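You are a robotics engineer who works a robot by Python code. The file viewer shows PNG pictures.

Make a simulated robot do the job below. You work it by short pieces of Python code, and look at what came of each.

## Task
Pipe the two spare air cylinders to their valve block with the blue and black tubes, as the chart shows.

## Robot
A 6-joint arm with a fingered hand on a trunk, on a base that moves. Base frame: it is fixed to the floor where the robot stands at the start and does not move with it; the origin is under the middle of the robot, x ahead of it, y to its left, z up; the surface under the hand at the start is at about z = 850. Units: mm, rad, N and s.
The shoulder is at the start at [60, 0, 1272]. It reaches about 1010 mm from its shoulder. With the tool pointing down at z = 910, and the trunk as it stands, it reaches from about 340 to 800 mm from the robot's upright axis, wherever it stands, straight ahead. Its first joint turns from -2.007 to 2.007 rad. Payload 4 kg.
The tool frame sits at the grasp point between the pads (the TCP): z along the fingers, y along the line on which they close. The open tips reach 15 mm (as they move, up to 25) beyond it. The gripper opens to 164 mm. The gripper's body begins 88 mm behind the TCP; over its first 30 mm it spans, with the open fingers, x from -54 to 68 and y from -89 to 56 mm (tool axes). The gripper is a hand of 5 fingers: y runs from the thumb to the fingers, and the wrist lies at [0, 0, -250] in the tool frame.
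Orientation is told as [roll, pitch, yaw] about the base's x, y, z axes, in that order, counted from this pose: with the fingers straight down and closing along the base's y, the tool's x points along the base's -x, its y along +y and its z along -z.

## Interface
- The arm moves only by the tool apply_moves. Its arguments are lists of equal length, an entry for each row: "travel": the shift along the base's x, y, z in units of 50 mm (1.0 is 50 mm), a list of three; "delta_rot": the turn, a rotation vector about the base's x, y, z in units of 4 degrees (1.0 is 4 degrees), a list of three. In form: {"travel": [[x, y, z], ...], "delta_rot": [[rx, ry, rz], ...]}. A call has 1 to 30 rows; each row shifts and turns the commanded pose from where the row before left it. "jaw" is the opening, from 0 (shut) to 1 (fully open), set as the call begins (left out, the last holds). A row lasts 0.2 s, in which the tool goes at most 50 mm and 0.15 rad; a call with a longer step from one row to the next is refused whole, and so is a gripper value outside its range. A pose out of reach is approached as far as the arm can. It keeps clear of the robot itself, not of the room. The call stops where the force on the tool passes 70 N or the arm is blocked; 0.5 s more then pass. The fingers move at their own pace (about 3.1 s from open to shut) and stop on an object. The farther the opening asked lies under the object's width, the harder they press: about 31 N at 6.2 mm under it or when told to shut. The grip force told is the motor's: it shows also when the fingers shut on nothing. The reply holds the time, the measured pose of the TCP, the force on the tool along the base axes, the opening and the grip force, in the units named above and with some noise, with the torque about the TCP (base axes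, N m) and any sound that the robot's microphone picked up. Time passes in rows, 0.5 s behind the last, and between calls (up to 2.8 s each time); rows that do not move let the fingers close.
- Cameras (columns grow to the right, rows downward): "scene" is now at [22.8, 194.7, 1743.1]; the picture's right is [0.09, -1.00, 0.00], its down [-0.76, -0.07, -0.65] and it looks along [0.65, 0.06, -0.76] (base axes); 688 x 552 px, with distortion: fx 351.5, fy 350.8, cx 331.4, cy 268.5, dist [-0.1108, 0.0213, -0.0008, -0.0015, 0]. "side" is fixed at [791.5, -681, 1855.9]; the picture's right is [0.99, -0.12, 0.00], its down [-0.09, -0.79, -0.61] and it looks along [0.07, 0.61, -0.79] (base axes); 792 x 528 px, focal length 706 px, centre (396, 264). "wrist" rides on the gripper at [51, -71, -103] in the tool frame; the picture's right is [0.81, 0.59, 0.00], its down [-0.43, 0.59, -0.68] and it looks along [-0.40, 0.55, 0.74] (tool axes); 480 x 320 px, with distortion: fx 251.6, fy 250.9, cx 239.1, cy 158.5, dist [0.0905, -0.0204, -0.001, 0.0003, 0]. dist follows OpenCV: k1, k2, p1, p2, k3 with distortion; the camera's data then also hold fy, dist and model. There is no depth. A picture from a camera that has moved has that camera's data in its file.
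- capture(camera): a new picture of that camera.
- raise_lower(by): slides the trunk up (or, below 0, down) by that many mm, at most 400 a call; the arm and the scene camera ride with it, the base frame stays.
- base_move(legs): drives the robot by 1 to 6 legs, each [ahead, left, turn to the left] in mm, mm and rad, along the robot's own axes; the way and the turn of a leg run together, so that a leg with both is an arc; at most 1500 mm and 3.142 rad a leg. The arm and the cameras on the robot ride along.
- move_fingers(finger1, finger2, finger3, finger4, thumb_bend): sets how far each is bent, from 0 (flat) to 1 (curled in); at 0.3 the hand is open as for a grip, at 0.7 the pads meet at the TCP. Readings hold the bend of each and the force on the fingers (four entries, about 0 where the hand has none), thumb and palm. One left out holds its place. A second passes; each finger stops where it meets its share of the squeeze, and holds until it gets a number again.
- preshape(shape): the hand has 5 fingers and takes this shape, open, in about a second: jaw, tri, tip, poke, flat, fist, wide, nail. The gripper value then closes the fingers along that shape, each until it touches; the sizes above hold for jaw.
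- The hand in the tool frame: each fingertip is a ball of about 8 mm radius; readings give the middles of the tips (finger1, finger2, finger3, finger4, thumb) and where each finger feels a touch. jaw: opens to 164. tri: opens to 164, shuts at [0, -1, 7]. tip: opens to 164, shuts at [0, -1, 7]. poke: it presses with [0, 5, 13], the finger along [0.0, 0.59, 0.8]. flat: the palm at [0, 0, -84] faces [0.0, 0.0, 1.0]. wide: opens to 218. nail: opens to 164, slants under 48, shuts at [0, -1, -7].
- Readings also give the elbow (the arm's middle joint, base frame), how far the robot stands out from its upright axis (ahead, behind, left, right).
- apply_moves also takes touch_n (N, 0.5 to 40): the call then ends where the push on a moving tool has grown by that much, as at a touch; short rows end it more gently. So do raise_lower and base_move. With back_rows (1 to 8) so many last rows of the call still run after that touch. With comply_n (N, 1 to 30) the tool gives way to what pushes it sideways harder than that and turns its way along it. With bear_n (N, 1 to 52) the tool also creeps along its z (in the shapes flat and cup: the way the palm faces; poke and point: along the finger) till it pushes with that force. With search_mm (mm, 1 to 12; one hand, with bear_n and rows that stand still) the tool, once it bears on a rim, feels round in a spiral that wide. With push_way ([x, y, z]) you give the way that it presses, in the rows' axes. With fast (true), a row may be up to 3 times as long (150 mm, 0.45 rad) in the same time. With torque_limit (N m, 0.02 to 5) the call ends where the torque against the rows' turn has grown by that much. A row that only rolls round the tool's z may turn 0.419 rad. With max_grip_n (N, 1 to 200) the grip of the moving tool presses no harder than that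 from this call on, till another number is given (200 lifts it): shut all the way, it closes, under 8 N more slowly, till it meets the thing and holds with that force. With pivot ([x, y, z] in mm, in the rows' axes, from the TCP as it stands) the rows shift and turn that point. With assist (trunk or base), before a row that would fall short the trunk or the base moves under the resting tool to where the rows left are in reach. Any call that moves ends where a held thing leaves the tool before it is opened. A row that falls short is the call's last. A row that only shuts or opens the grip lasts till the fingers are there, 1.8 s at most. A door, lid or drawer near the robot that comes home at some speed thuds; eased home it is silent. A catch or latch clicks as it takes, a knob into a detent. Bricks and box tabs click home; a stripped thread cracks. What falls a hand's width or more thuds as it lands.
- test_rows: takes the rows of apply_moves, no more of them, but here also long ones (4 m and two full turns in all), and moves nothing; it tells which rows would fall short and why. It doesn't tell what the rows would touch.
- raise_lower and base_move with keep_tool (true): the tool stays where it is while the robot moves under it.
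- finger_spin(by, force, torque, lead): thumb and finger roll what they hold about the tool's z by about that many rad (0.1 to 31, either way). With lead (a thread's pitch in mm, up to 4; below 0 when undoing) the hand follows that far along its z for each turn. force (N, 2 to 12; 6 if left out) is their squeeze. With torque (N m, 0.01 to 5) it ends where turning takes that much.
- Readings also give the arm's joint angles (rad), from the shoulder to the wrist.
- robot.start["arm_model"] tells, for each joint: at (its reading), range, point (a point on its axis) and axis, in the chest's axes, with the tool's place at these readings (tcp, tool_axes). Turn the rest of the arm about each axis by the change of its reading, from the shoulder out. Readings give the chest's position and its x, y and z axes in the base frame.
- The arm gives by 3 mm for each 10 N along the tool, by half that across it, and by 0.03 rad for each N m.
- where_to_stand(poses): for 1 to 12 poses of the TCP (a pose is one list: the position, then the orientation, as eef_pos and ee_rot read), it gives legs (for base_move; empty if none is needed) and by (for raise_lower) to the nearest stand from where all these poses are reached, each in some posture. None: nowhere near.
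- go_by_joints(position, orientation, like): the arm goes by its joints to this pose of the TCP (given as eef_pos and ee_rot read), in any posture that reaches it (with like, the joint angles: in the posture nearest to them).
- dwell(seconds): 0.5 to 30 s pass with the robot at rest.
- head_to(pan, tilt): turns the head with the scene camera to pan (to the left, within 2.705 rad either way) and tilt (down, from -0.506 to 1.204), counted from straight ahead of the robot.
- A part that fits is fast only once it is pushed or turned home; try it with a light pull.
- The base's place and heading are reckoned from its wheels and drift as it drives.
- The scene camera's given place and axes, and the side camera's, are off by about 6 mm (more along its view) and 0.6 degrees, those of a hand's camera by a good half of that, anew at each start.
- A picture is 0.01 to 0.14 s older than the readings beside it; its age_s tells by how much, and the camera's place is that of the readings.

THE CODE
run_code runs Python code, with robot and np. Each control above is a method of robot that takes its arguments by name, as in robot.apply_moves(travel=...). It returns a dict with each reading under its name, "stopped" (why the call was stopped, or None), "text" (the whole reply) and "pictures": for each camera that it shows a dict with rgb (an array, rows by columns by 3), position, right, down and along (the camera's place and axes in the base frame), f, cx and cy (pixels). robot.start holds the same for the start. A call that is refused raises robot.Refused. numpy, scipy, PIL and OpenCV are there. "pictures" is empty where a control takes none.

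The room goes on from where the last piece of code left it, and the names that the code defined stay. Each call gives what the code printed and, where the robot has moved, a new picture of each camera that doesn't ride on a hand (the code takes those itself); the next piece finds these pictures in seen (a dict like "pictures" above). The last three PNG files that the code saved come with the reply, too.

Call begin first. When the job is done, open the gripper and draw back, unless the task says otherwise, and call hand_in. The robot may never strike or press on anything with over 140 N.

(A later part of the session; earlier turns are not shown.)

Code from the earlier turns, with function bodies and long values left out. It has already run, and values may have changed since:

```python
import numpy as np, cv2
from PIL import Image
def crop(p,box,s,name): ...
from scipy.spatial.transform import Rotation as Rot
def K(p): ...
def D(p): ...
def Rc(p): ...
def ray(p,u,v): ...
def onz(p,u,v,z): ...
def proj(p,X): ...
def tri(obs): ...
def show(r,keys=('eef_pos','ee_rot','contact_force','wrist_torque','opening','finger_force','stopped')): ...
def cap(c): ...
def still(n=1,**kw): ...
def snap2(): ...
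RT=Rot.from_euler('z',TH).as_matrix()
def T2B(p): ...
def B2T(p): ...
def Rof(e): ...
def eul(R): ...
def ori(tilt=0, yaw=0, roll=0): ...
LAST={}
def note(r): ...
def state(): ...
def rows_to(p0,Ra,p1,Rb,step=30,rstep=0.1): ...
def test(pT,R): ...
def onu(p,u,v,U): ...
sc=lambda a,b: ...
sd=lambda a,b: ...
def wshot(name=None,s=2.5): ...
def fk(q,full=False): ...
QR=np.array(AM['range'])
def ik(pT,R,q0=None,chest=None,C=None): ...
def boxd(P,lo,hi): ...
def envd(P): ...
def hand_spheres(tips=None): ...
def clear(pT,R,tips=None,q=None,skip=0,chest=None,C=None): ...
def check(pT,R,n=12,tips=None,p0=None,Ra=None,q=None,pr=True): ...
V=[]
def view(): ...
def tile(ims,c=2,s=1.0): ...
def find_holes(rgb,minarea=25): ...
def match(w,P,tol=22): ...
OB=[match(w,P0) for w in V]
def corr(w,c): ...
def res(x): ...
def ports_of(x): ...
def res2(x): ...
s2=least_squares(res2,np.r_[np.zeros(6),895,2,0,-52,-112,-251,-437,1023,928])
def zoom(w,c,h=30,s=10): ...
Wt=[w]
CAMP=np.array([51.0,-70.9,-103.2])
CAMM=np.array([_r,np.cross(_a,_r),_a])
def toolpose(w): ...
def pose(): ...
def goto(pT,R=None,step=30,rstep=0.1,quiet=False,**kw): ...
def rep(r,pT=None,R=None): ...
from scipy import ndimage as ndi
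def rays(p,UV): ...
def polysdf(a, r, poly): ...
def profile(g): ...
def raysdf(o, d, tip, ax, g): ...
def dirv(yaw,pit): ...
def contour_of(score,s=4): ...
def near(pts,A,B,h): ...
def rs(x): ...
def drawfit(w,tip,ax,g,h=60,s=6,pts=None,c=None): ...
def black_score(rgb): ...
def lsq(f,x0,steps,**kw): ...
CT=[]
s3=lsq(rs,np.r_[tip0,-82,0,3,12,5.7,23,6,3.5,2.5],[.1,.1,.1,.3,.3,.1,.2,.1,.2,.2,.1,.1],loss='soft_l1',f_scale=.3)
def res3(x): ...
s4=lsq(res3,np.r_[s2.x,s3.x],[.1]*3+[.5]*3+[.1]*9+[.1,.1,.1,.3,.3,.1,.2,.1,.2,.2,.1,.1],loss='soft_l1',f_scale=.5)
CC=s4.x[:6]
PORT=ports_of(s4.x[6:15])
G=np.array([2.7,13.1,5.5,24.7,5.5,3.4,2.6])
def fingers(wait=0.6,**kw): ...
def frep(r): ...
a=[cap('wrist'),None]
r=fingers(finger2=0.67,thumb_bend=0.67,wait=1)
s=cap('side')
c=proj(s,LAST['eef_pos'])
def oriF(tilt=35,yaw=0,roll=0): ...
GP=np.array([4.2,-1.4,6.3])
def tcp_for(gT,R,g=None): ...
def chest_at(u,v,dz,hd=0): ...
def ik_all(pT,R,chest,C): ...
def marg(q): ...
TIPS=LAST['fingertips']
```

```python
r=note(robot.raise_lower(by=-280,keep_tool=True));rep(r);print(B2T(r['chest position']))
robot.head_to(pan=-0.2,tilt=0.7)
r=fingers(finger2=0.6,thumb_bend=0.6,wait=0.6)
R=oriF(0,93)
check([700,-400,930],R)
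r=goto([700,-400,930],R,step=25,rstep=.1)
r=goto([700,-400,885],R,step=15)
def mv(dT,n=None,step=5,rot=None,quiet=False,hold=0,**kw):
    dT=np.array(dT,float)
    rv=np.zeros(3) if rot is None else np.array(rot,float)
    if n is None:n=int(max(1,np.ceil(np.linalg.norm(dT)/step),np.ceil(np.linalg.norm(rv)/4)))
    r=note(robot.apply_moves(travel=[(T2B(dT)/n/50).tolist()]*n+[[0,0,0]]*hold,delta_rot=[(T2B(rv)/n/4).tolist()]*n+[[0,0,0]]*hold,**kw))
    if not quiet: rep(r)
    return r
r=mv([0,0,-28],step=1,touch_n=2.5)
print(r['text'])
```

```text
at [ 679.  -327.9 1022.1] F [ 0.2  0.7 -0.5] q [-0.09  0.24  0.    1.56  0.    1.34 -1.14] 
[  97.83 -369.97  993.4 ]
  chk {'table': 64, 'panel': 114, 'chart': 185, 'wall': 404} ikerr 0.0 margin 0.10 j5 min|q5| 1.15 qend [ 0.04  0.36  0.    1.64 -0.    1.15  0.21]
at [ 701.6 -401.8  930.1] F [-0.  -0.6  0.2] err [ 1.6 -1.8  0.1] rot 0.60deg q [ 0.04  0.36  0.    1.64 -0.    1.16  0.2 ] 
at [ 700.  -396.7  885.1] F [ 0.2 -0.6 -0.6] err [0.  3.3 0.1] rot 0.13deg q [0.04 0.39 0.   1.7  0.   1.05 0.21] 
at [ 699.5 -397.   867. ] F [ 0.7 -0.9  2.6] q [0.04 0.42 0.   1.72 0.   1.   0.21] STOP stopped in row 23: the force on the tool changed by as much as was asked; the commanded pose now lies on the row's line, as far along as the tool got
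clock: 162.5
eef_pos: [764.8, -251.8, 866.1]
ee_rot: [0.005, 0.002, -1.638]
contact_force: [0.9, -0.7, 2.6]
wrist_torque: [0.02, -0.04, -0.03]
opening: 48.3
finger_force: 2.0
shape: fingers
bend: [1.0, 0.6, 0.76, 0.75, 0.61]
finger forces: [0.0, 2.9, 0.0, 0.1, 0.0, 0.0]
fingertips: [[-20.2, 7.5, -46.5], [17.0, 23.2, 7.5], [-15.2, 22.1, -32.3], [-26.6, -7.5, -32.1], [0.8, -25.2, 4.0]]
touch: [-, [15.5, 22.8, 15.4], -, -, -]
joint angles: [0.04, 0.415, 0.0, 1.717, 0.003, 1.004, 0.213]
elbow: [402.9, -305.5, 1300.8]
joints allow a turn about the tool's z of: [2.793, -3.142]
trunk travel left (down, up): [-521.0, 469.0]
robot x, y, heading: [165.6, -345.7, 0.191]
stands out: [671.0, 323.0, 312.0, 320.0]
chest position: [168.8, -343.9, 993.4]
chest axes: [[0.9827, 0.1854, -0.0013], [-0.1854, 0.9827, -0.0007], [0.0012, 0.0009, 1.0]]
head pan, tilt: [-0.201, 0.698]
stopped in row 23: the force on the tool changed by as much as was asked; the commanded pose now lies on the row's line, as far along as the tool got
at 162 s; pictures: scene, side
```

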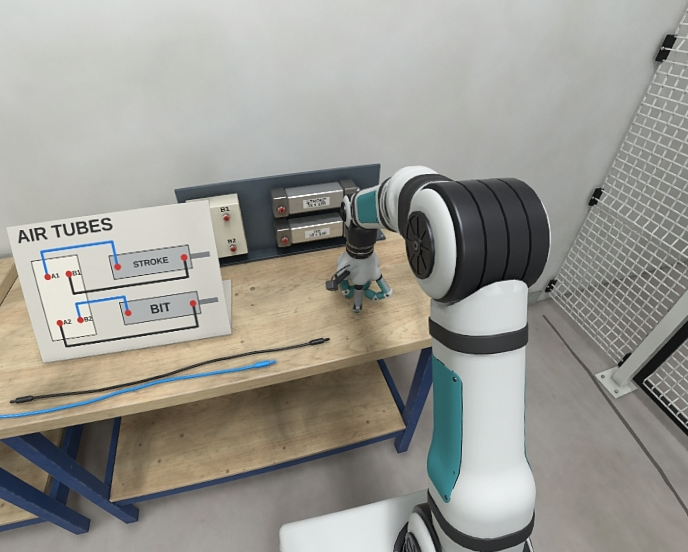

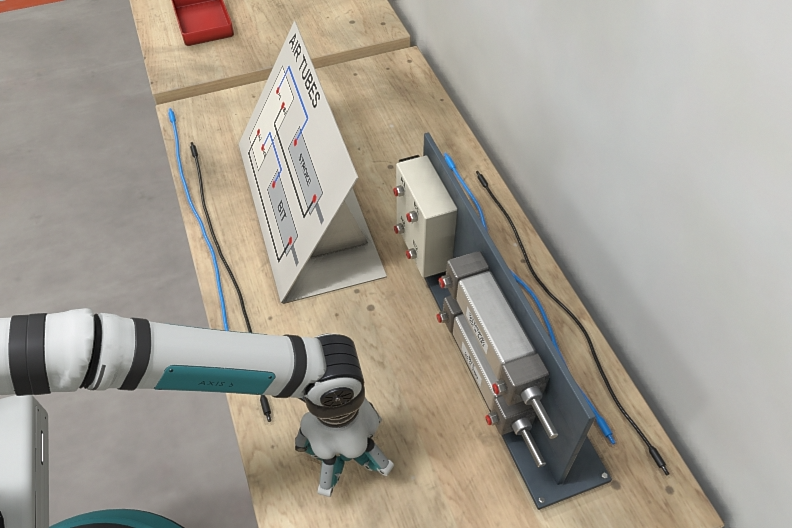

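```python
r=mv([0,0,25],step=8);frep(r)
ZT=851.6
def res4(x):
    y=x[15:];cz=y[2]-dirv(*y[3:5])[2]*25
    return np.r_[res3(x),(cz-(ZT+5.6))*3,y[4]*.5]
s5=lsq(res4,s4.x,[.1]*3+[.5]*3+[.1]*9+[.1,.1,.1,.3,.3,.1,.2,.1,.2,.2,.1,.1],loss='soft_l1',f_scale=.5)
print(s5.x[:6],s5.x[6:15],s5.x[15:]);print(np.std(s5.fun[:60]),np.std(s5.fun[60:]),s4.cost,s5.cost)
w=view()
def camtool(c=None):
    # wrist camera expressed in the tool frame
    p=dict(V[0]);p['position']=CAMP.copy();p['right'],p['down'],p['along']=CAMM;return corr(p,CC if c is None else c)
im=cv2.resize(w['rgb'],None,fx=2.5,fy=2.5,interpolation=cv2.INTER_CUBIC)
for c,col in ((s4.x[:6],(255,0,0)),(s5.x[:6],(255,255,0))):
    ct=camtool(c)
    for t in w['tips']:
        uv=proj(ct,t);d=(np.array(t)-ct['position'])@ct['along']
        cv2.circle(im,tuple(((uv+.5)*2.5).astype(int).tolist()),int(8/d*251*2.5),col,1)
Image.fromarray(im).save('a.png')
```

```text
at [ 698.6 -397.6  891.2] F [ 0.3 -0.3  0.5] q [0.04 0.39 0.   1.69 0.   1.06 0.21] 
bend [1.0, 0.6, 0.76, 0.75, 0.61] tips [[-20.2, 7.5, -46.5], [17.0, 23.4, 5.6], [-15.2, 22.1, -32.3], [-26.6, -7.5, -32.1], [-0.6, -26.9, 6.3]] ff [0.0, 0.0, 0.0, 0.0, 0.0, 0.0] grip 0.0 open 50.9
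[ -5.7   -4.61   3.07   7.5  -20.49  -0.91] [ 894.16    2.81   -0.23  -54.95 -115.23 -252.27 -437.32 1019.55  925.49] [ 604.15 -309.01  857.18  -86.63   -0.47    2.7    13.21    5.51   24.9     5.58    3.43    2.62]
0.5686823995319474 0.18019093617533993 5.2898134749352055 8.90580062702336
at 164 s; pictures: scene, side, a.png
```

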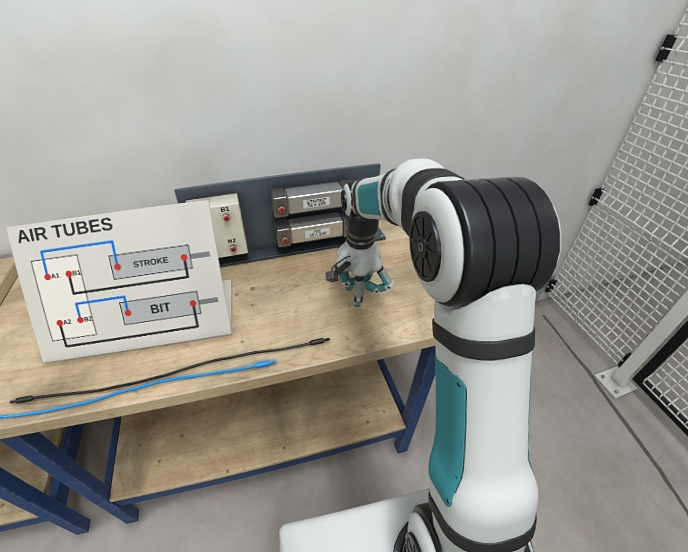

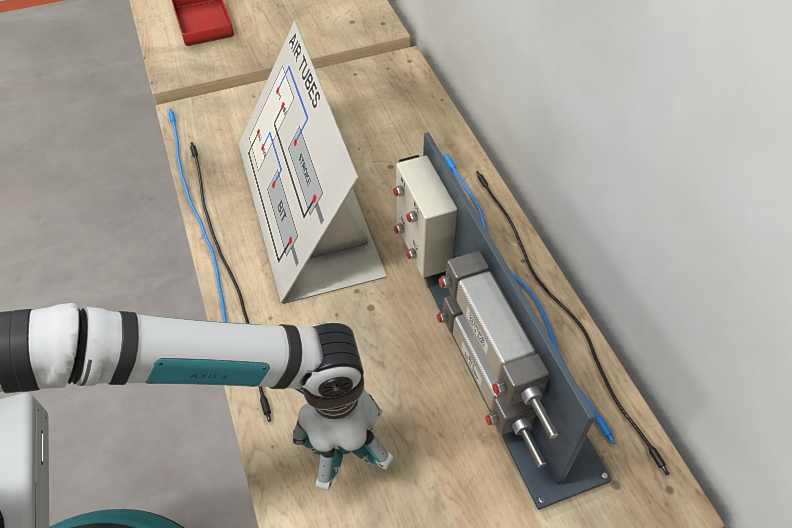

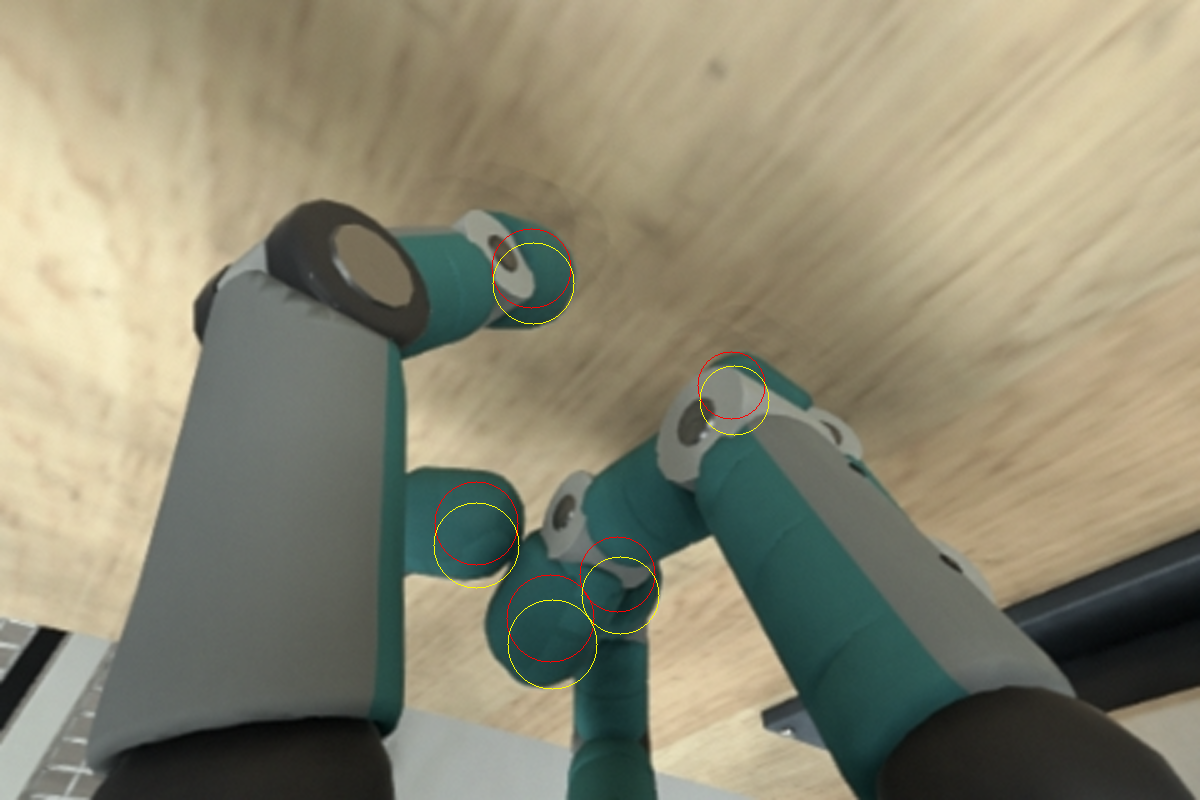

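```python
TV=[view()]
for d in ([50,0,0],[0,-50,0],[-50,0,0]):
    mv(d,step=15,quiet=True);TV.append(view())
def handmask(w):
    m=np.zeros((320,480),np.uint8);m[5:75,20:470]=1;m[75:135,240:470]=1;m[135:200,370:470]=1;return m
def rectify(w,z,c,h=110,res=0.5,cc=None):
    g=np.arange(-h,h,res);U,Vv=np.meshgrid(c[0]+g,c[1]+g,indexing='ij')
    X=np.c_[U.ravel(),Vv.ravel(),np.full(U.size,z)]@RT.T;p=corr(w,CC if cc is None else cc)
    Y=(X-p['position'])@Rc(p).T;x=Y[:,:2]/np.maximum(Y[:,2:],1);r2=(x**2).sum(1,keepdims=True);k=D(p)
    xd=x*(1+k[0]*r2+k[1]*r2**2)+np.c_[2*k[2]*x[:,0]*x[:,1]+k[3]*(r2[:,0]+2*x[:,0]**2),k[2]*(r2[:,0]+2*x[:,1]**2)+2*k[3]*x[:,0]*x[:,1]]
    uv=xd*[p['f'],p.get('fy',p['f'])]+[p['cx'],p['cy']];uv[(r2[:,0]>2.2)|(Y[:,2]<5)]=-10
    return uv[:,0].reshape(U.shape).astype(np.float32),uv[:,1].reshape(U.shape).astype(np.float32)
def hp(w):
    g=np.log(w['rgb'].astype(np.float32).mean(2)+5);return cv2.GaussianBlur(g,(0,0),.8)-cv2.GaussianBlur(g,(0,0),4)
def tableh(a,b,c,mask=handmask):
    out=[]
    for z in np.arange(844,864,1.0):
        ma=rectify(a,z,c,res=.7);mb=rectify(b,z,c,res=.7)
        M=(cv2.remap(mask(a),*ma,0)*cv2.remap(mask(b),*mb,0))>0
        A=cv2.remap(hp(a),*ma,1)[M];B=cv2.remap(hp(b),*mb,1)[M];out.append((z,np.corrcoef(A,B)[0,1]))
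    out=np.array(out);i=out[:,1].argmax();i=min(max(i,1),len(out)-2);y=out[i-1:i+2,1]
    return round(out[i,0]+.5*(y[0]-y[2])/(y[0]-2*y[1]+y[2]),2),round(y[1],2)
for i,j in((0,1),(1,2),(2,3),(3,0),(0,2),(1,3)): print(i,j,tableh(TV[i],TV[j],[720,-420]))
def m2(w):
    m=np.zeros((320,480),np.uint8);m[150:240,150:370]=1;return m
print('old',tableh(Wt[0],Wt[1],[680,-310],m2),tableh(Wt[1],Wt[2],[680,-290],m2))
```

```text
0 1 (np.float64(848.86), np.float64(0.87))
1 2 (np.float64(851.9), np.float64(0.61))
2 3 (np.float64(854.69), np.float64(0.93))
3 0 (np.float64(851.06), np.float64(0.71))
0 2 (np.float64(851.93), np.float64(0.85))
1 3 (np.float64(850.23), np.float64(0.75))
old (np.float64(856.9), np.float64(0.86)) (np.float64(857.99), np.float64(0.64))
at 170 s; pictures: scene, side
```

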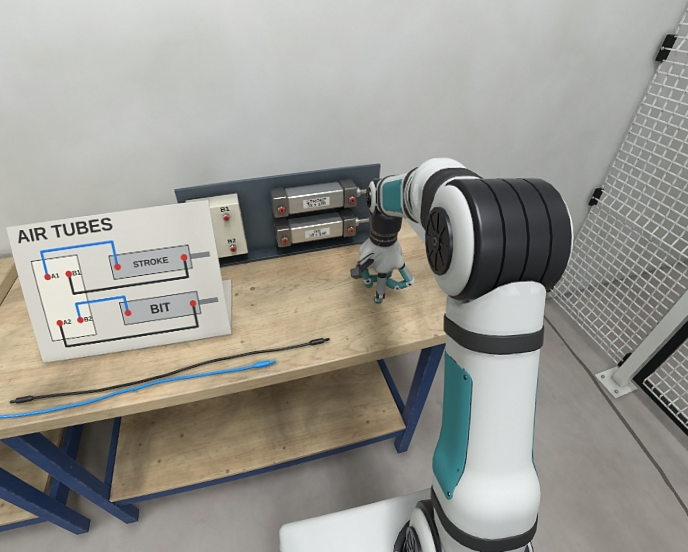

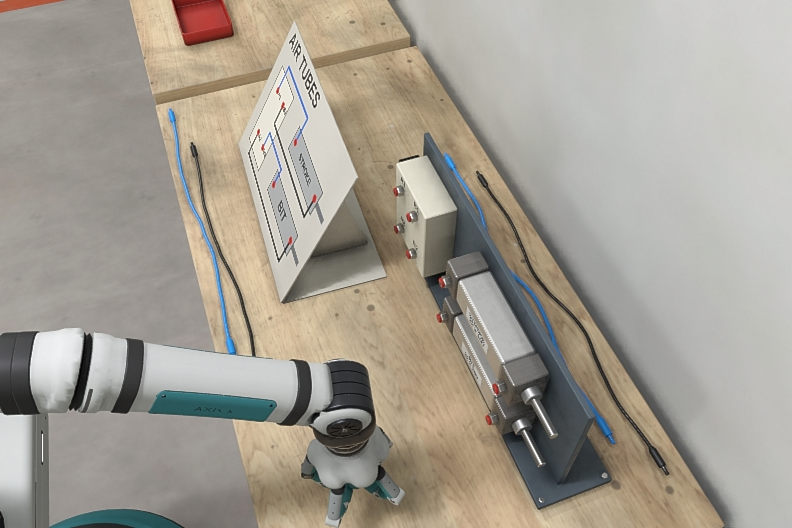

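```python
def blue_score(rgb):
    a=rgb.astype(float);s=a[...,2]-0.5*a[...,1]-0.6*a[...,0]
    hi=ndi.maximum_filter(ndi.gaussian_filter(s,.5),5);lo=ndi.minimum_filter(ndi.gaussian_filter(s,.5),5)
    return s-np.maximum(0.5*(hi+lo),18)
def tealmask(rgb,d=2):
    a=rgb.astype(float);m=(a[...,1]>a[...,0]+14)&(a[...,1]>a[...,2]-12)
    m=ndi.binary_opening(m,iterations=1);return ndi.binary_dilation(m,iterations=d)
def sleeve_pts(w,col):
    sc_=black_score(w['rgb']) if col=='k' else blue_score(w['rgb'])
    up=cv2.resize(sc_.astype(np.float32),None,fx=4,fy=4,interpolation=cv2.INTER_CUBIC)
    cs,_=cv2.findContours((up>0).astype(np.uint8),cv2.RETR_LIST,cv2.CHAIN_APPROX_NONE)
    cs=[c[:,0] for c in cs if len(c)>100];pts=(np.vstack(cs)[::3]+.5)/4-.5
    t=tealmask(w['rgb']);ij=np.clip(pts.round().astype(int),0,[w['rgb'].shape[1]-1,w['rgb'].shape[0]-1])
    return pts[~t[ij[:,1],ij[:,0]]]
def axial(o,d,tip,ax):
    b=-ax;w0=o-tip;db=d@b;t0=(db*(w0@b)-d@w0)/(1-db**2);X=w0+t0[:,None]*d;a=X@b
    return a,np.linalg.norm(X-a[:,None]*b,axis=1)
def fit_table(w,col,tip,yaw,z=None,freez=False,gates=(6,3,1.5,1.0),amax=52):
    p=corr(w,CC);pts=sleeve_pts(w,col);o,d=rays(p,pts)
    z=ZT+5.5 if z is None else z
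    x=np.array([tip[0],tip[1],yaw,z],float)
    for g in gates:
        T=np.array([x[0],x[1],x[3]]);ax=dirv(x[2],0);a,rr=axial(o,d,T,ax)
        k=np.where((a>-g-4)&(a<amax)&(rr<7+g))[0];k=k[abs(raysdf(o,d[k],T,ax,G))<g]
        f=lambda y:np.r_[raysdf(o,d[k],np.array([y[0],y[1],y[3]]),dirv(y[2],0),G),(y[3]-z)*(0.15 if freez else 30)]
        s=lsq(f,x,[.1,.1,.3,.1],loss='soft_l1',f_scale=.3);x=s.x
    T=np.array([x[0],x[1],x[3]]);print('sleeve tip',T.round(1),'yaw %.1f'%x[2],'n',len(k),'rms %.2f'%np.std(s.fun))
    return T,x[2],drawfit(w,T,dirv(x[2],0),G,60,6,pts[k])
R=oriF(0,93)
goto([680,-400,920],R,quiet=True)
r=goto(tcp_for([602.6,-283.7,900],R),R,step=20)
w=view();T,yaw,im=fit_table(w,'k',[604,-308.7],-86.7)
tile([w],1,2).save('a.png');Image.fromarray(im).save('b.png')
```

```text
at [ 602.9 -286.1  907.1] F [-0.4 -0.5 -0.4] err [-0.   2.   0.8] rot 0.24deg q [-0.2   0.14  0.    1.98  0.    1.02  0.45] 
sleeve tip [ 606.  -309.1  857.1] yaw -87.0 n 148 rms 0.22
at 173 s; pictures: scene, side, a.png, b.png
```

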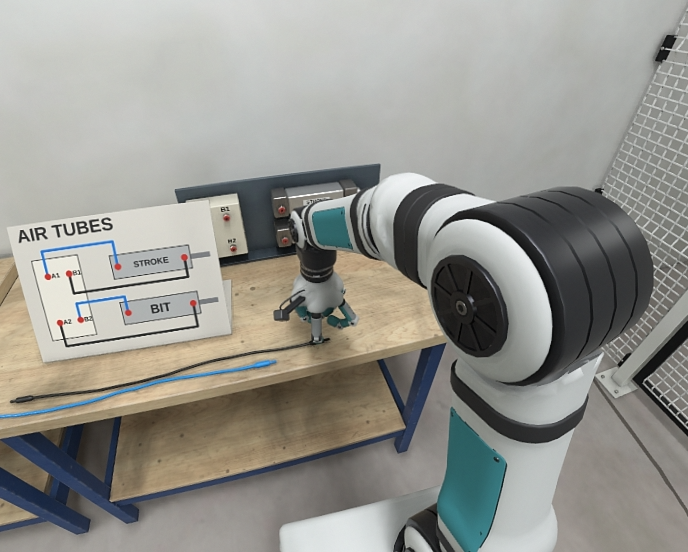

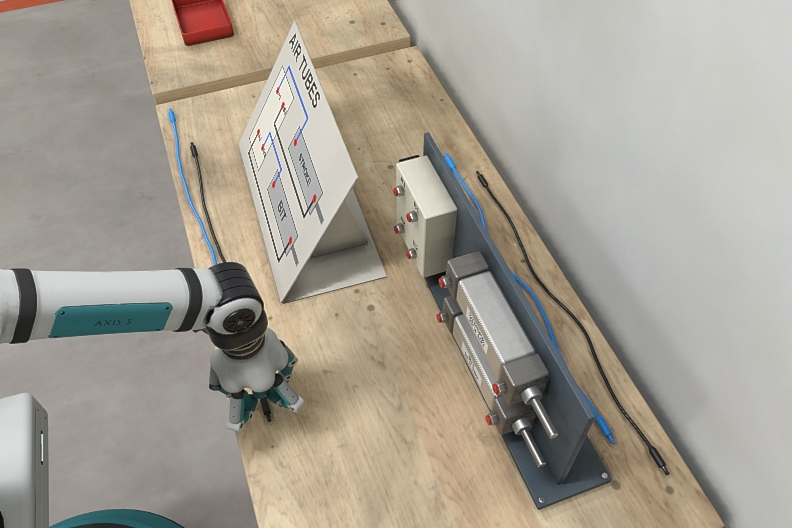

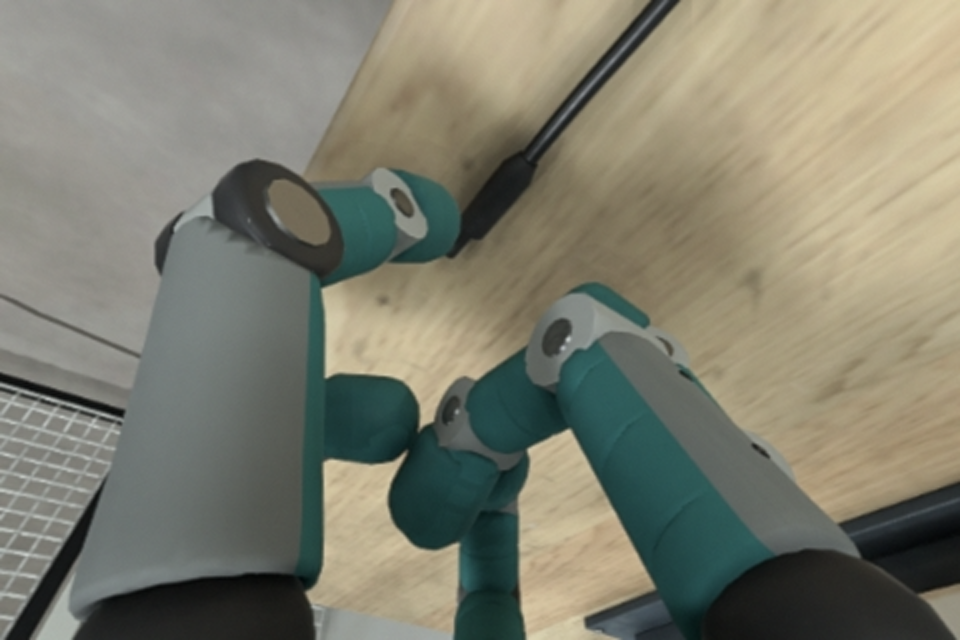

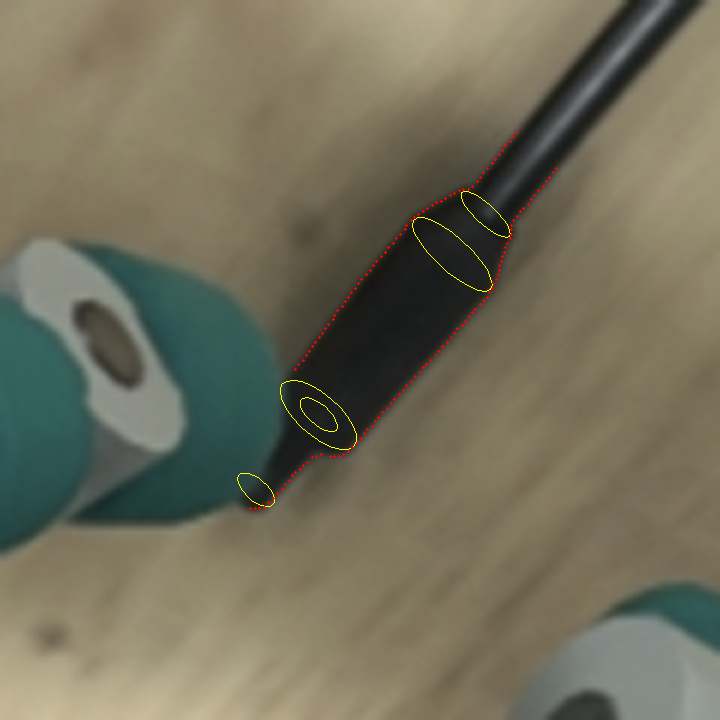

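```python
g=T-dirv(yaw,0)*25;R=oriF(0,yaw+180)
r=goto(tcp_for([g[0],g[1],868],R),R,step=10)
p,Ra=pose();e=tcp_for([g[0],g[1],868],R)-p
r=mv([e[0],e[1],-2],n=2,quiet=True)
r=mv([0,0,-12],step=1,touch_n=2);frep(r)
r=mv([0,0,1.2],n=1)
w=view();T2,yaw2,im=fit_table(w,'k',T,yaw)
p,Ra=pose();print('pinch pt',p+RT.T@Ra@GP,'sleeve mid',T2-dirv(yaw2,0)*25)
r=fingers(finger2=0.65,thumb_bend=0.645,wait=0.5);frep(r)
r=fingers(finger2=0.72,thumb_bend=0.72,wait=1);frep(r);print(r['text'])
tile([w,cap('wrist')],1,2).save('a.png')
```

```text
at [ 606.6 -290.4  875.4] F [ 0.  -1.4  0.8] err [ 1.6 -1.9  1.1] rot 0.25deg q [-0.19  0.19  0.    2.    0.    0.94  0.43] 
at [ 605.4 -287.4  865.6] F [0.2 0.2 1.5] q [-0.19  0.2   0.    2.02  0.    0.92  0.44] STOP stopped in row 9: the force on the tool changed by as much as was asked; the commanded pose now lies on the row's line, as far along as the tool got
bend [1.0, 0.6, 0.76, 0.75, 0.61] tips [[-20.2, 7.5, -46.5], [16.9, 22.6, 6.7], [-15.2, 22.1, -32.3], [-26.6, -7.5, -32.1], [-0.6, -26.9, 6.3]] ff [0.0, 1.6, 0.1, 0.0, 0.1, 0.0] grip 1.0 open 50.9
at [ 605.6 -288.6  866.4] F [ 0.6 -0.3  0.4] q [-0.19  0.2   0.    2.02  0.    0.92  0.44] 
sleeve tip [ 605.7 -311.   857.1] yaw -87.2 n 211 rms 0.25
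pinch pt [ 605.37 -284.08  860.2 ] sleeve mid [ 604.47 -286.03  857.1 ]
bend [1.0, 0.65, 0.76, 0.75, 0.65] tips [[-20.2, 7.5, -46.5], [11.3, 14.2, 6.6], [-15.2, 22.1, -32.3], [-26.6, -7.5, -32.1], [-0.3, -17.7, 6.6]] ff [0.0, 0.0, 0.1, 0.0, 0.0, 0.1] grip 0.0 open 47.0
bend [1.0, 0.64, 0.76, 0.75, 0.74] tips [[-20.2, 7.5, -46.5], [7.6, 15.0, 9.7], [-15.2, 22.1, -32.3], [-26.6, -7.5, -32.1], [0.4, -3.1, 3.5]] ff [0.0, 19.7, 0.0, 0.0, 13.4, 0.0] grip 15.6 open 40.8
clock: 182.7
eef_pos: [648.9, -163.0, 868.7]
ee_rot: [0.002, 0.002, -1.626]
contact_force: [-2.7, 0.8, 7.0]
mean force: [-2.43, 1.13, 6.6]
wrist_torque: [0.09, -0.01, 0.03]
opening: 40.8
finger_force: 15.6
shape: fingers
bend: [1.0, 0.64, 0.76, 0.75, 0.74]
finger forces: [0.0, 19.7, 0.0, 0.0, 13.4, 0.0]
fingertips: [[-20.2, 7.5, -46.5], [7.6, 15.0, 9.7], [-15.2, 22.1, -32.3], [-26.6, -7.5, -32.1], [0.4, -3.1, 3.5]]
touch: [-, [6.6, 11.3, 12.7], -, -, [4.3, -0.7, 11.1]]
joint angles: [-0.192, 0.199, 0.0, 2.016, 0.003, 0.923, 0.433]
elbow: [324.3, -294.0, 1329.4]
trunk travel left (down, up): [-521.0, 469.0]
robot x, y, heading: [165.6, -345.6, 0.191]
stands out: [571.0, 323.0, 312.0, 320.0]
chest position: [167.9, -343.3, 992.6]
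chest axes: [[0.9827, 0.1854, -0.0005], [-0.1854, 0.9827, -0.0012], [0.0002, 0.0013, 1.0]]
head pan, tilt: [-0.201, 0.698]
at 183 s; pictures: scene, side, a.png
```

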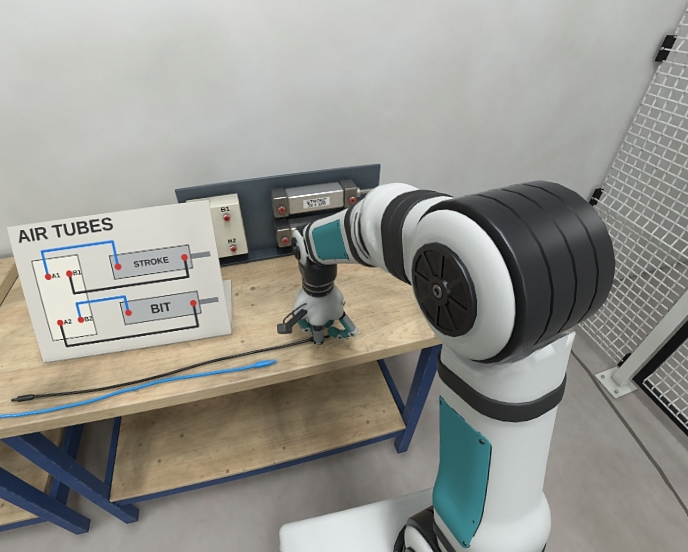

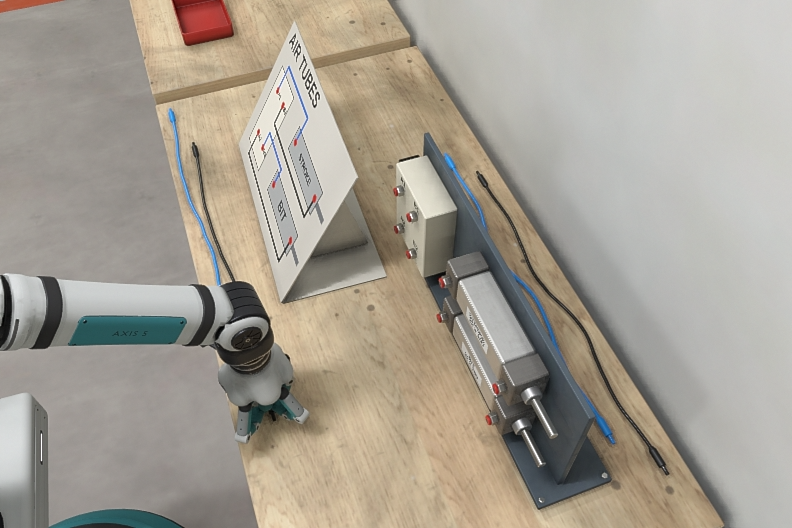

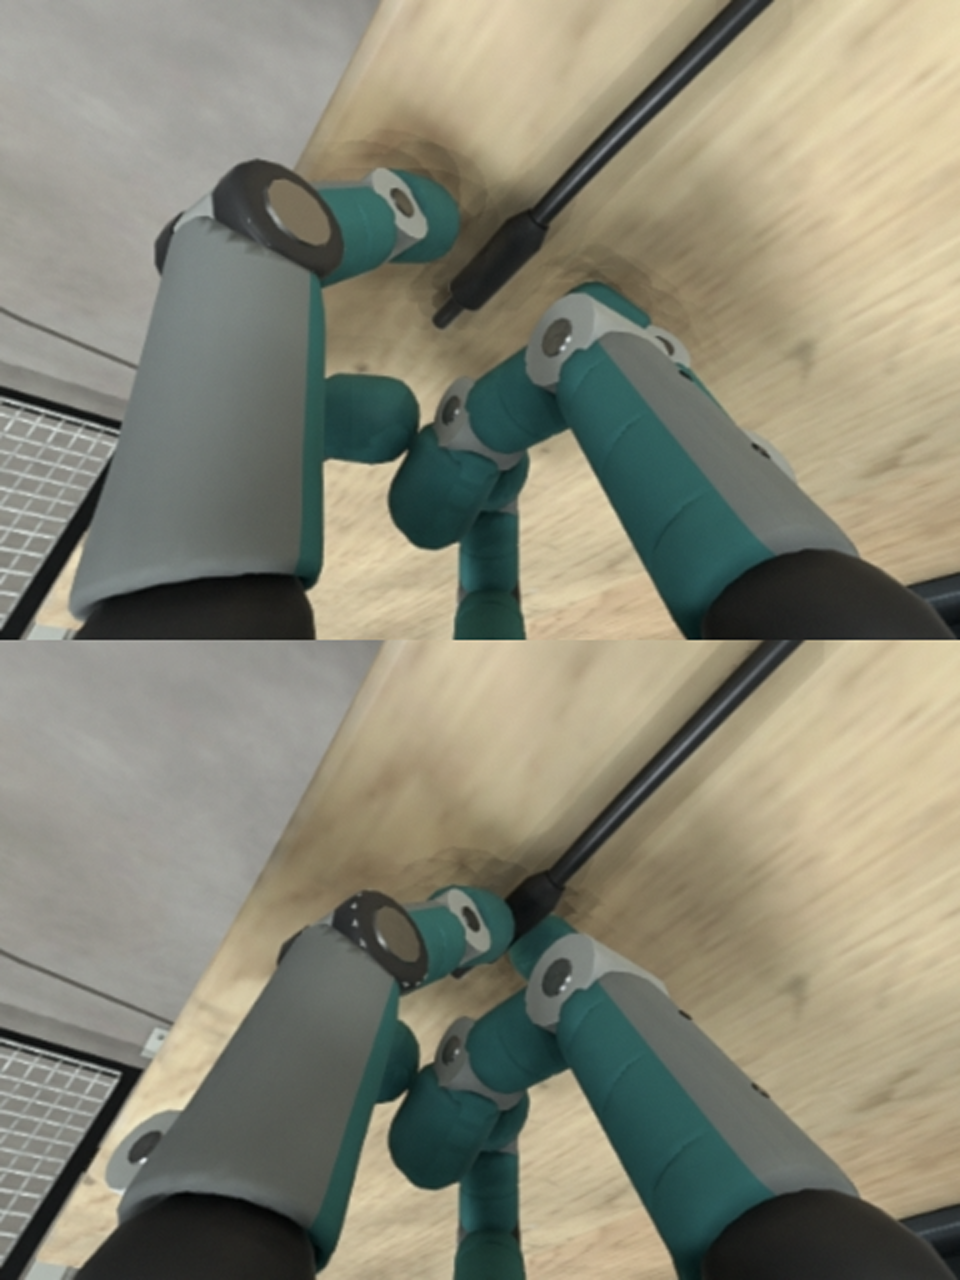

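```python
def fr(r):
    t=np.array(r['fingertips']);print('bend',r['bend'],'f2',t[1],'th',t[4],'gap %.1f'%np.linalg.norm(t[1]-t[4]),'ff',r['finger forces'],'F',B2T(r['contact_force']).round(1),[l for l in r['text'].split('\n') if l.startswith('touch')])
r=fingers(finger2=0.62,thumb_bend=0.62,wait=1);fr(r)
w=view();T2,yaw2,im=fit_table(w,'k',T2,yaw2)
p,Ra=pose();print('pinch pt',p+RT.T@Ra@GP,'sleeve mid',T2-dirv(yaw2,0)*25)
for a,b in ((.66,.655),(.675,.665),(.69,.675),(.705,.675),(.72,.675)):
    r=fingers(finger2=a,thumb_bend=b,wait=.8);print(a,b,end=' ');fr(r)
tile([w,cap('wrist')],1,2).save('a.png')
```

```text
bend [1.0, 0.62, 0.76, 0.75, 0.62] f2 [12.  19.6  8.8] th [  0.4 -27.4   8.3] gap 48.4 ff [0.0, 5.2, 0.1, 0.1, 0.1, 0.0] F [0.7 0.9 6. ] ['touch: [-, [15.5, 15.8, 19.1], -, -, -]']
sleeve tip [ 608.3 -311.8  857.1] yaw -86.7 n 203 rms 0.20
pinch pt [ 604.21 -284.1   860.99] sleeve mid [ 606.85 -286.89  857.1 ]
0.66 0.655 bend [1.0, 0.66, 0.76, 0.75, 0.68] f2 [ 8.8 13.1  5.5] th [  0.4 -17.5   5.9] gap 31.7 ff [0.1, 0.0, 0.1, 0.1, 0.0, 0.1] F [ 1.2 -0.2  0.4] []
0.675 0.665 bend [1.0, 0.67, 0.76, 0.75, 0.68] f2 [ 7.3 11.5  6.4] th [  0.2 -15.8   6.2] gap 28.2 ff [0.0, 0.1, 0.0, 0.0, 0.0, 0.0] F [-1.3 -0.2  0.4] []
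0.69 0.675 bend [1.0, 0.67, 0.76, 0.75, 0.67] f2 [ 4.8 10.3  8.6] th [ 0.  -7.7  2. ] gap 19.8 ff [0.1, 8.2, 0.0, 0.1, 6.7, 0.0] F [-0.6  0.   2.4] ['touch: [-, [4.9, 5.9, 10.8], -, -, [4.8, -5.9, 9.2]]']
0.705 0.675 bend [1.0, 0.67, 0.76, 0.75, 0.67] f2 [ 5.9 10.5  8.1] th [ 0.1 -8.3 -0.6] gap 21.5 ff [0.0, 8.8, 0.0, 0.1, 9.6, 0.0] F [-0.3 -0.4  3.4] ['touch: [-, [5.7, 6.2, 9.6], -, -, [4.2, -6.2, 8.8]]']
0.72 0.675 bend [1.0, 0.69, 0.76, 0.75, 0.84] f2 [4.  9.1 5.8] th [ 0.3 -8.8  0.9] gap 18.9 ff [0.0, 7.9, 0.0, 0.0, 9.2, 0.0] F [-1.3  1.1  3.6] ['touch: [-, [3.0, 3.5, 7.4], -, -, [3.9, -7.3, 9.6]]']
at 195 s; pictures: scene, side, a.png
```

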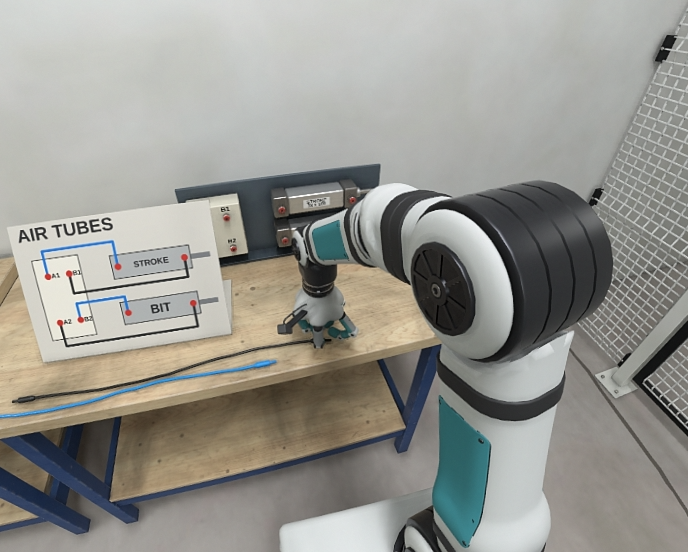

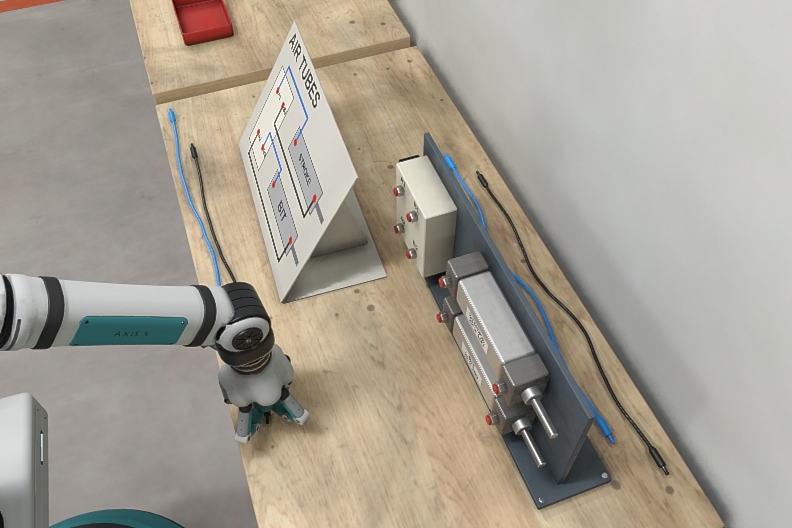

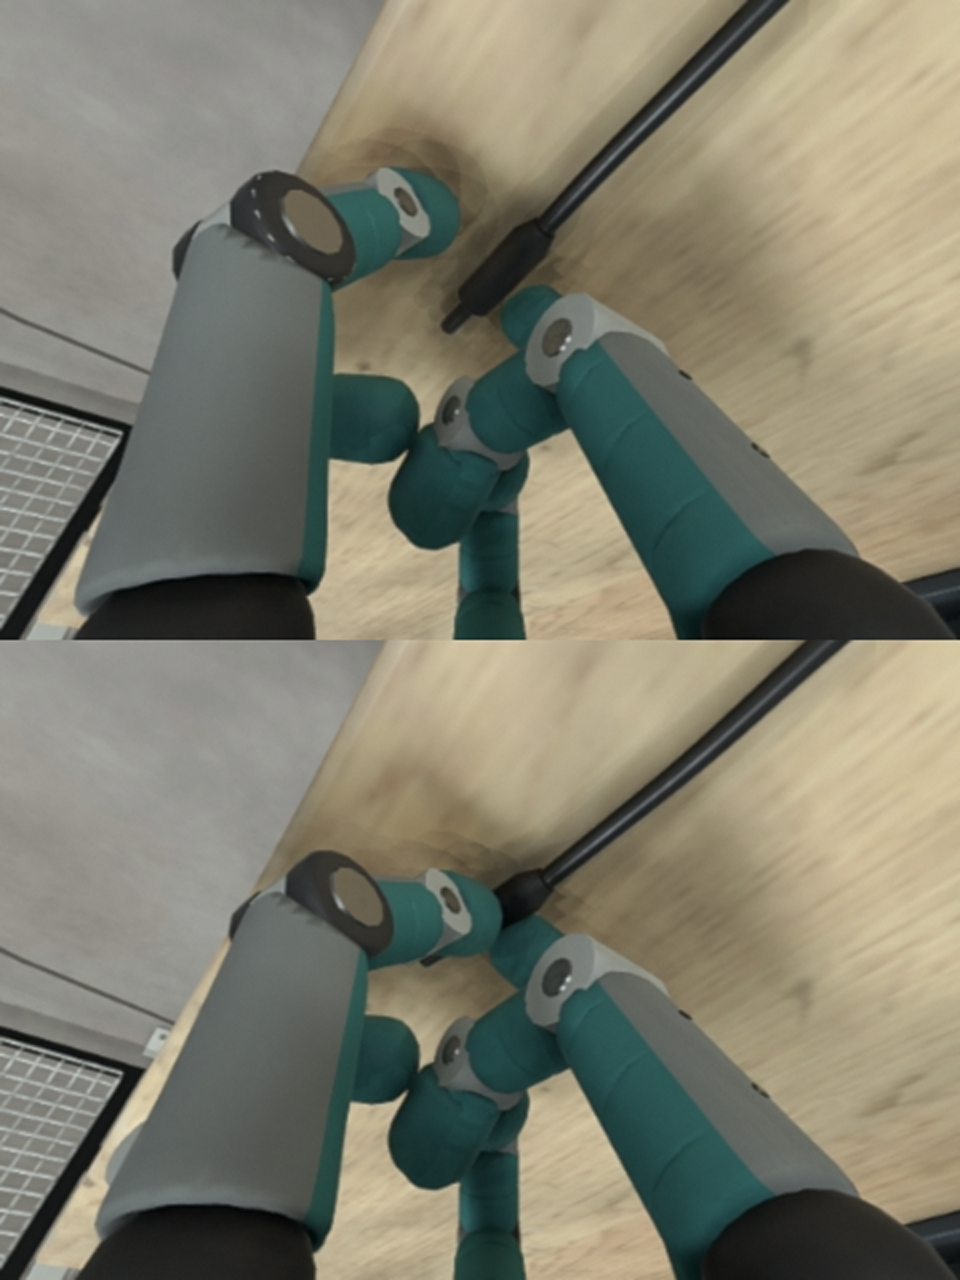

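```python
ims=[]
r=mv([0,0,12],step=3);fr(r);ims.append(cap('wrist'))
r=mv([0,0,40],step=8);fr(r);ims.append(cap('wrist'))
r=note(robot.dwell(seconds=5));fr(r);ims.append(cap('wrist'))
tile([zoom(i,(250,130),70,4) for i in ims],2).save('a.png')
s=cap('scene');c=proj(s,LAST['eef_pos']);Image.fromarray(zoom(s,c,60,7)).save('b.png')
```

```text
at [ 603.3 -288.5  872. ] F [0.1 0.3 1.3] q [-0.19  0.19  0.    2.02  0.    0.93  0.44] STOP stopped in row 4: the held thing left the tool; the commanded pose is now the measured one
bend [1.0, 0.74, 0.76, 0.75, 0.69] f2 [ 0.1 -0.1  1. ] th [  0.6 -13.3   6.1] gap 14.2 ff [0.1, 0.0, 0.0, 0.0, 0.1, 0.0] F [0.1 0.3 1.3] []
at [ 603.3 -289.2  911.8] F [ 0.3 -0.4  0.1] q [-0.19  0.14  0.    1.97  0.    1.03  0.44] 
bend [1.0, 0.74, 0.76, 0.75, 0.69] f2 [ 0.1 -0.1  1. ] th [  0.6 -13.3   6.1] gap 14.2 ff [0.0, 0.0, 0.0, 0.1, 0.0, 0.0] F [ 0.3 -0.4  0.1] []
bend [1.0, 0.74, 0.76, 0.75, 0.69] f2 [ 0.1 -0.1  1. ] th [  0.6 -13.3   6.1] gap 14.2 ff [0.1, 0.1, 0.0, 0.1, 0.0, 0.0] F [-0.   0.8  0.8] []
at 202 s; pictures: scene, side, a.png, b.png
```

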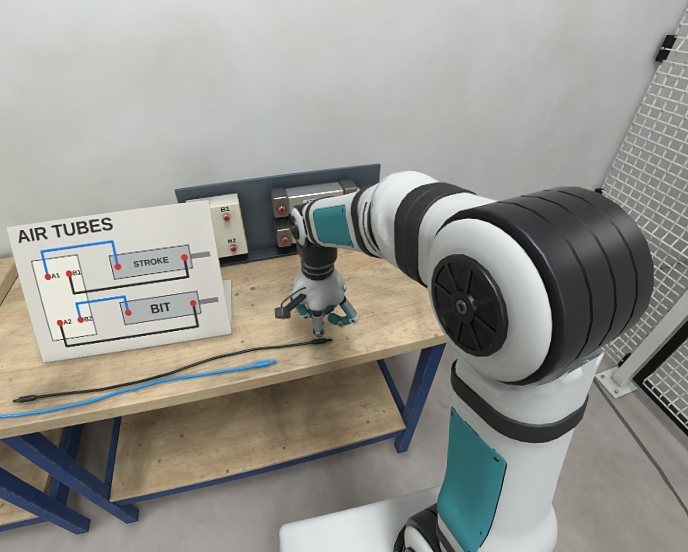

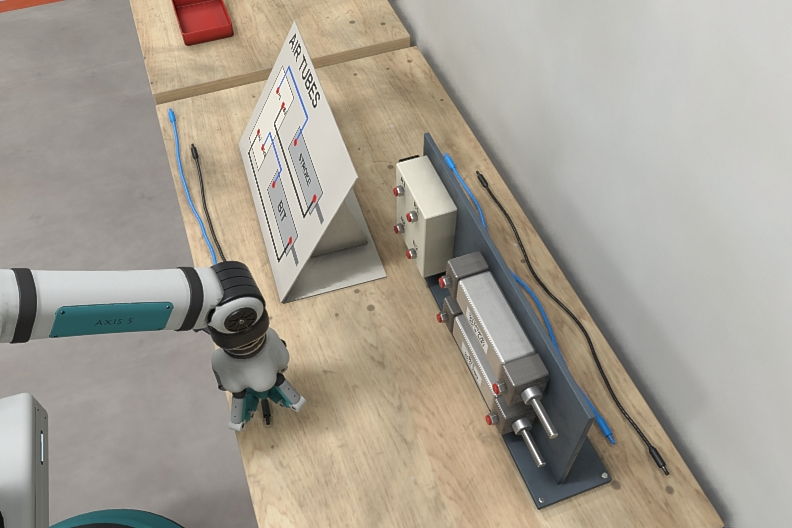

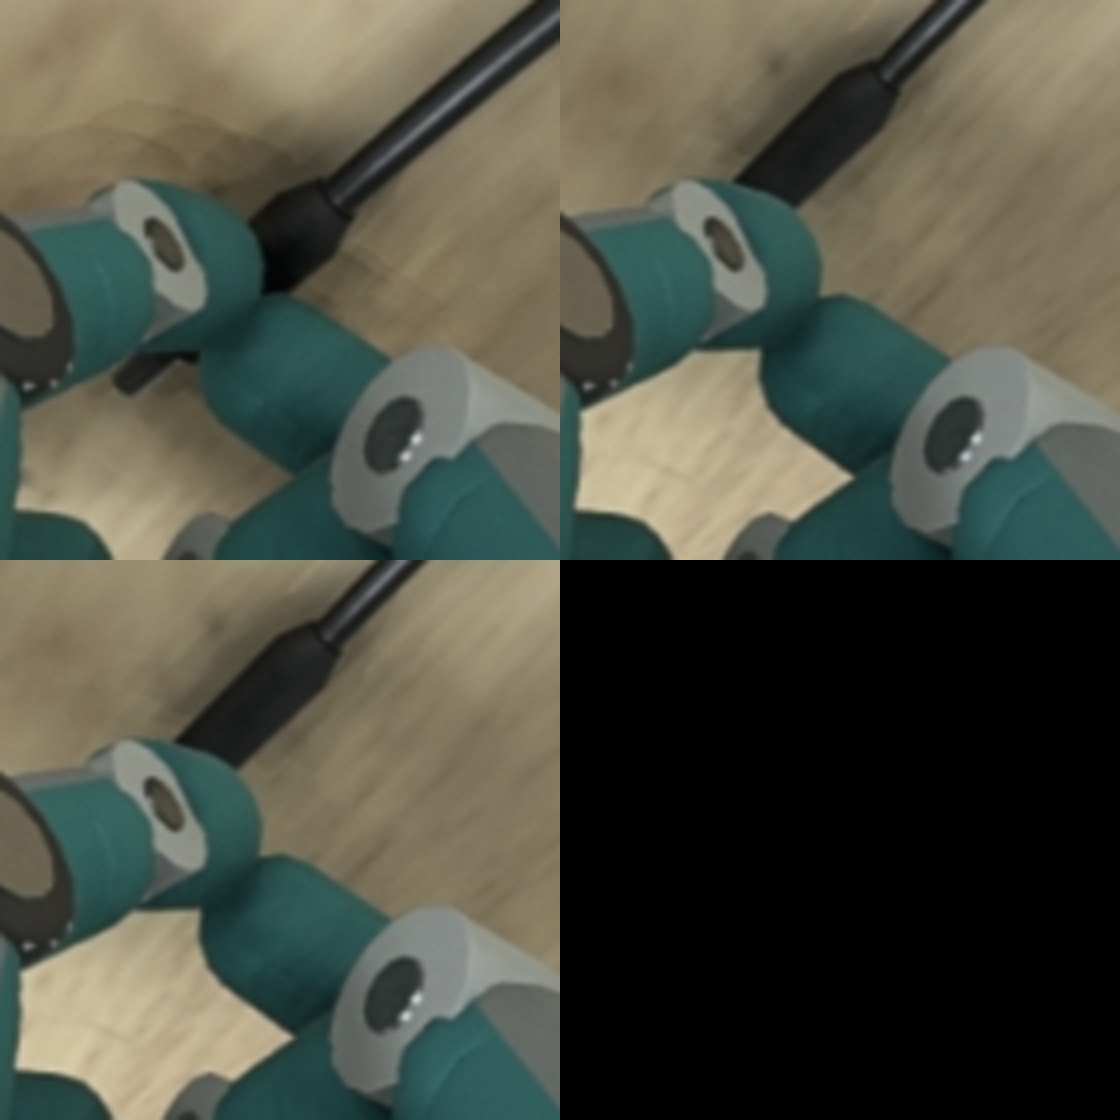

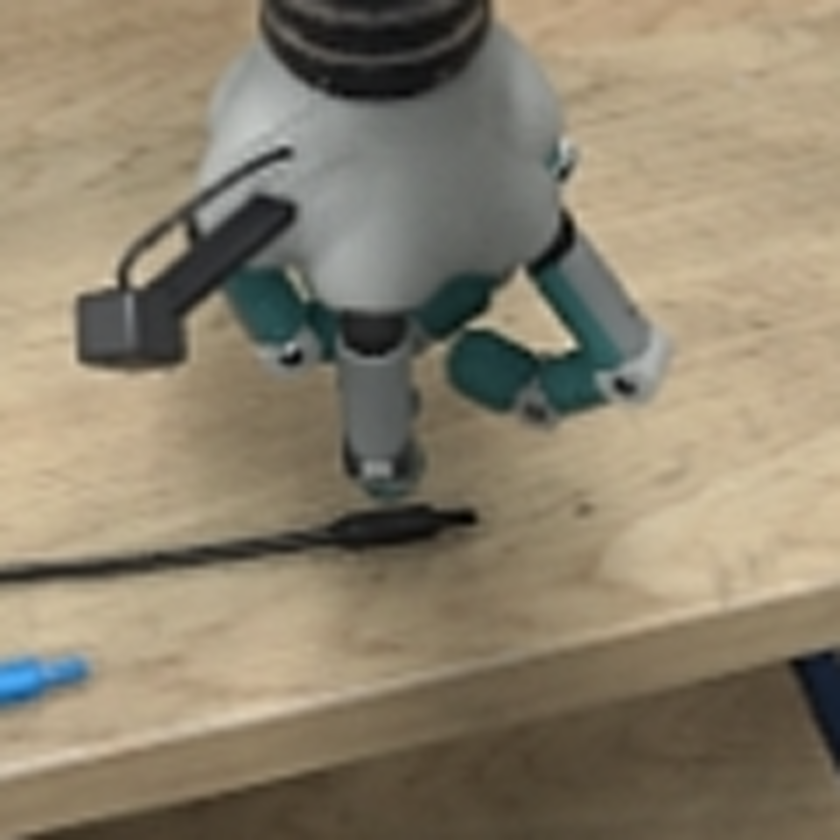

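```python
r=fingers(finger2=0.6,thumb_bend=0.6,wait=0.6)
r=mv([0,0,30],step=15)
def setF1(b=0.6):
    robot.preshape(shape='poke');note(robot.dwell(seconds=2.5))
    fingers(finger1=b,finger4=b,wait=1.2)
    r=fingers(thumb_bend=1.0,wait=1.5);frep(r);return r
r=setF1()
def oriG(tilt=35,yaw=0,roll=0): return ori(tilt,yaw,roll)@Rot.from_euler('z',270,degrees=True).as_matrix()
GP=np.array([0,-4.4,6.5])
R=oriG(0,-78)
check(tcp_for([604,-286,900],R),R)
```

```text
at [ 603.8 -287.9  941.8] F [-0.5 -0.2 -0.4] q [-0.19  0.1   0.    1.93  0.    1.1   0.44] 
bend [0.6, 0.76, 0.76, 0.6, 1.0] tips [[27.4, -9.1, 7.0], [16.6, 22.4, -32.2], [-14.8, 21.7, -31.9], [-27.1, -8.8, 6.4], [0.1, 28.1, -40.2]] ff [0.0, 0.0, 0.1, 0.0, 0.0, 0.1] grip 0.0 open 50.0
  chk {'table': 42, 'panel': 200, 'chart': 124, 'wall': 490} ikerr 0.0 margin 0.31 j5 min|q5| 1.02 qend [-0.21  0.15  0.    1.97  0.    1.02 -1.58]
at 213 s; pictures: scene, side
```

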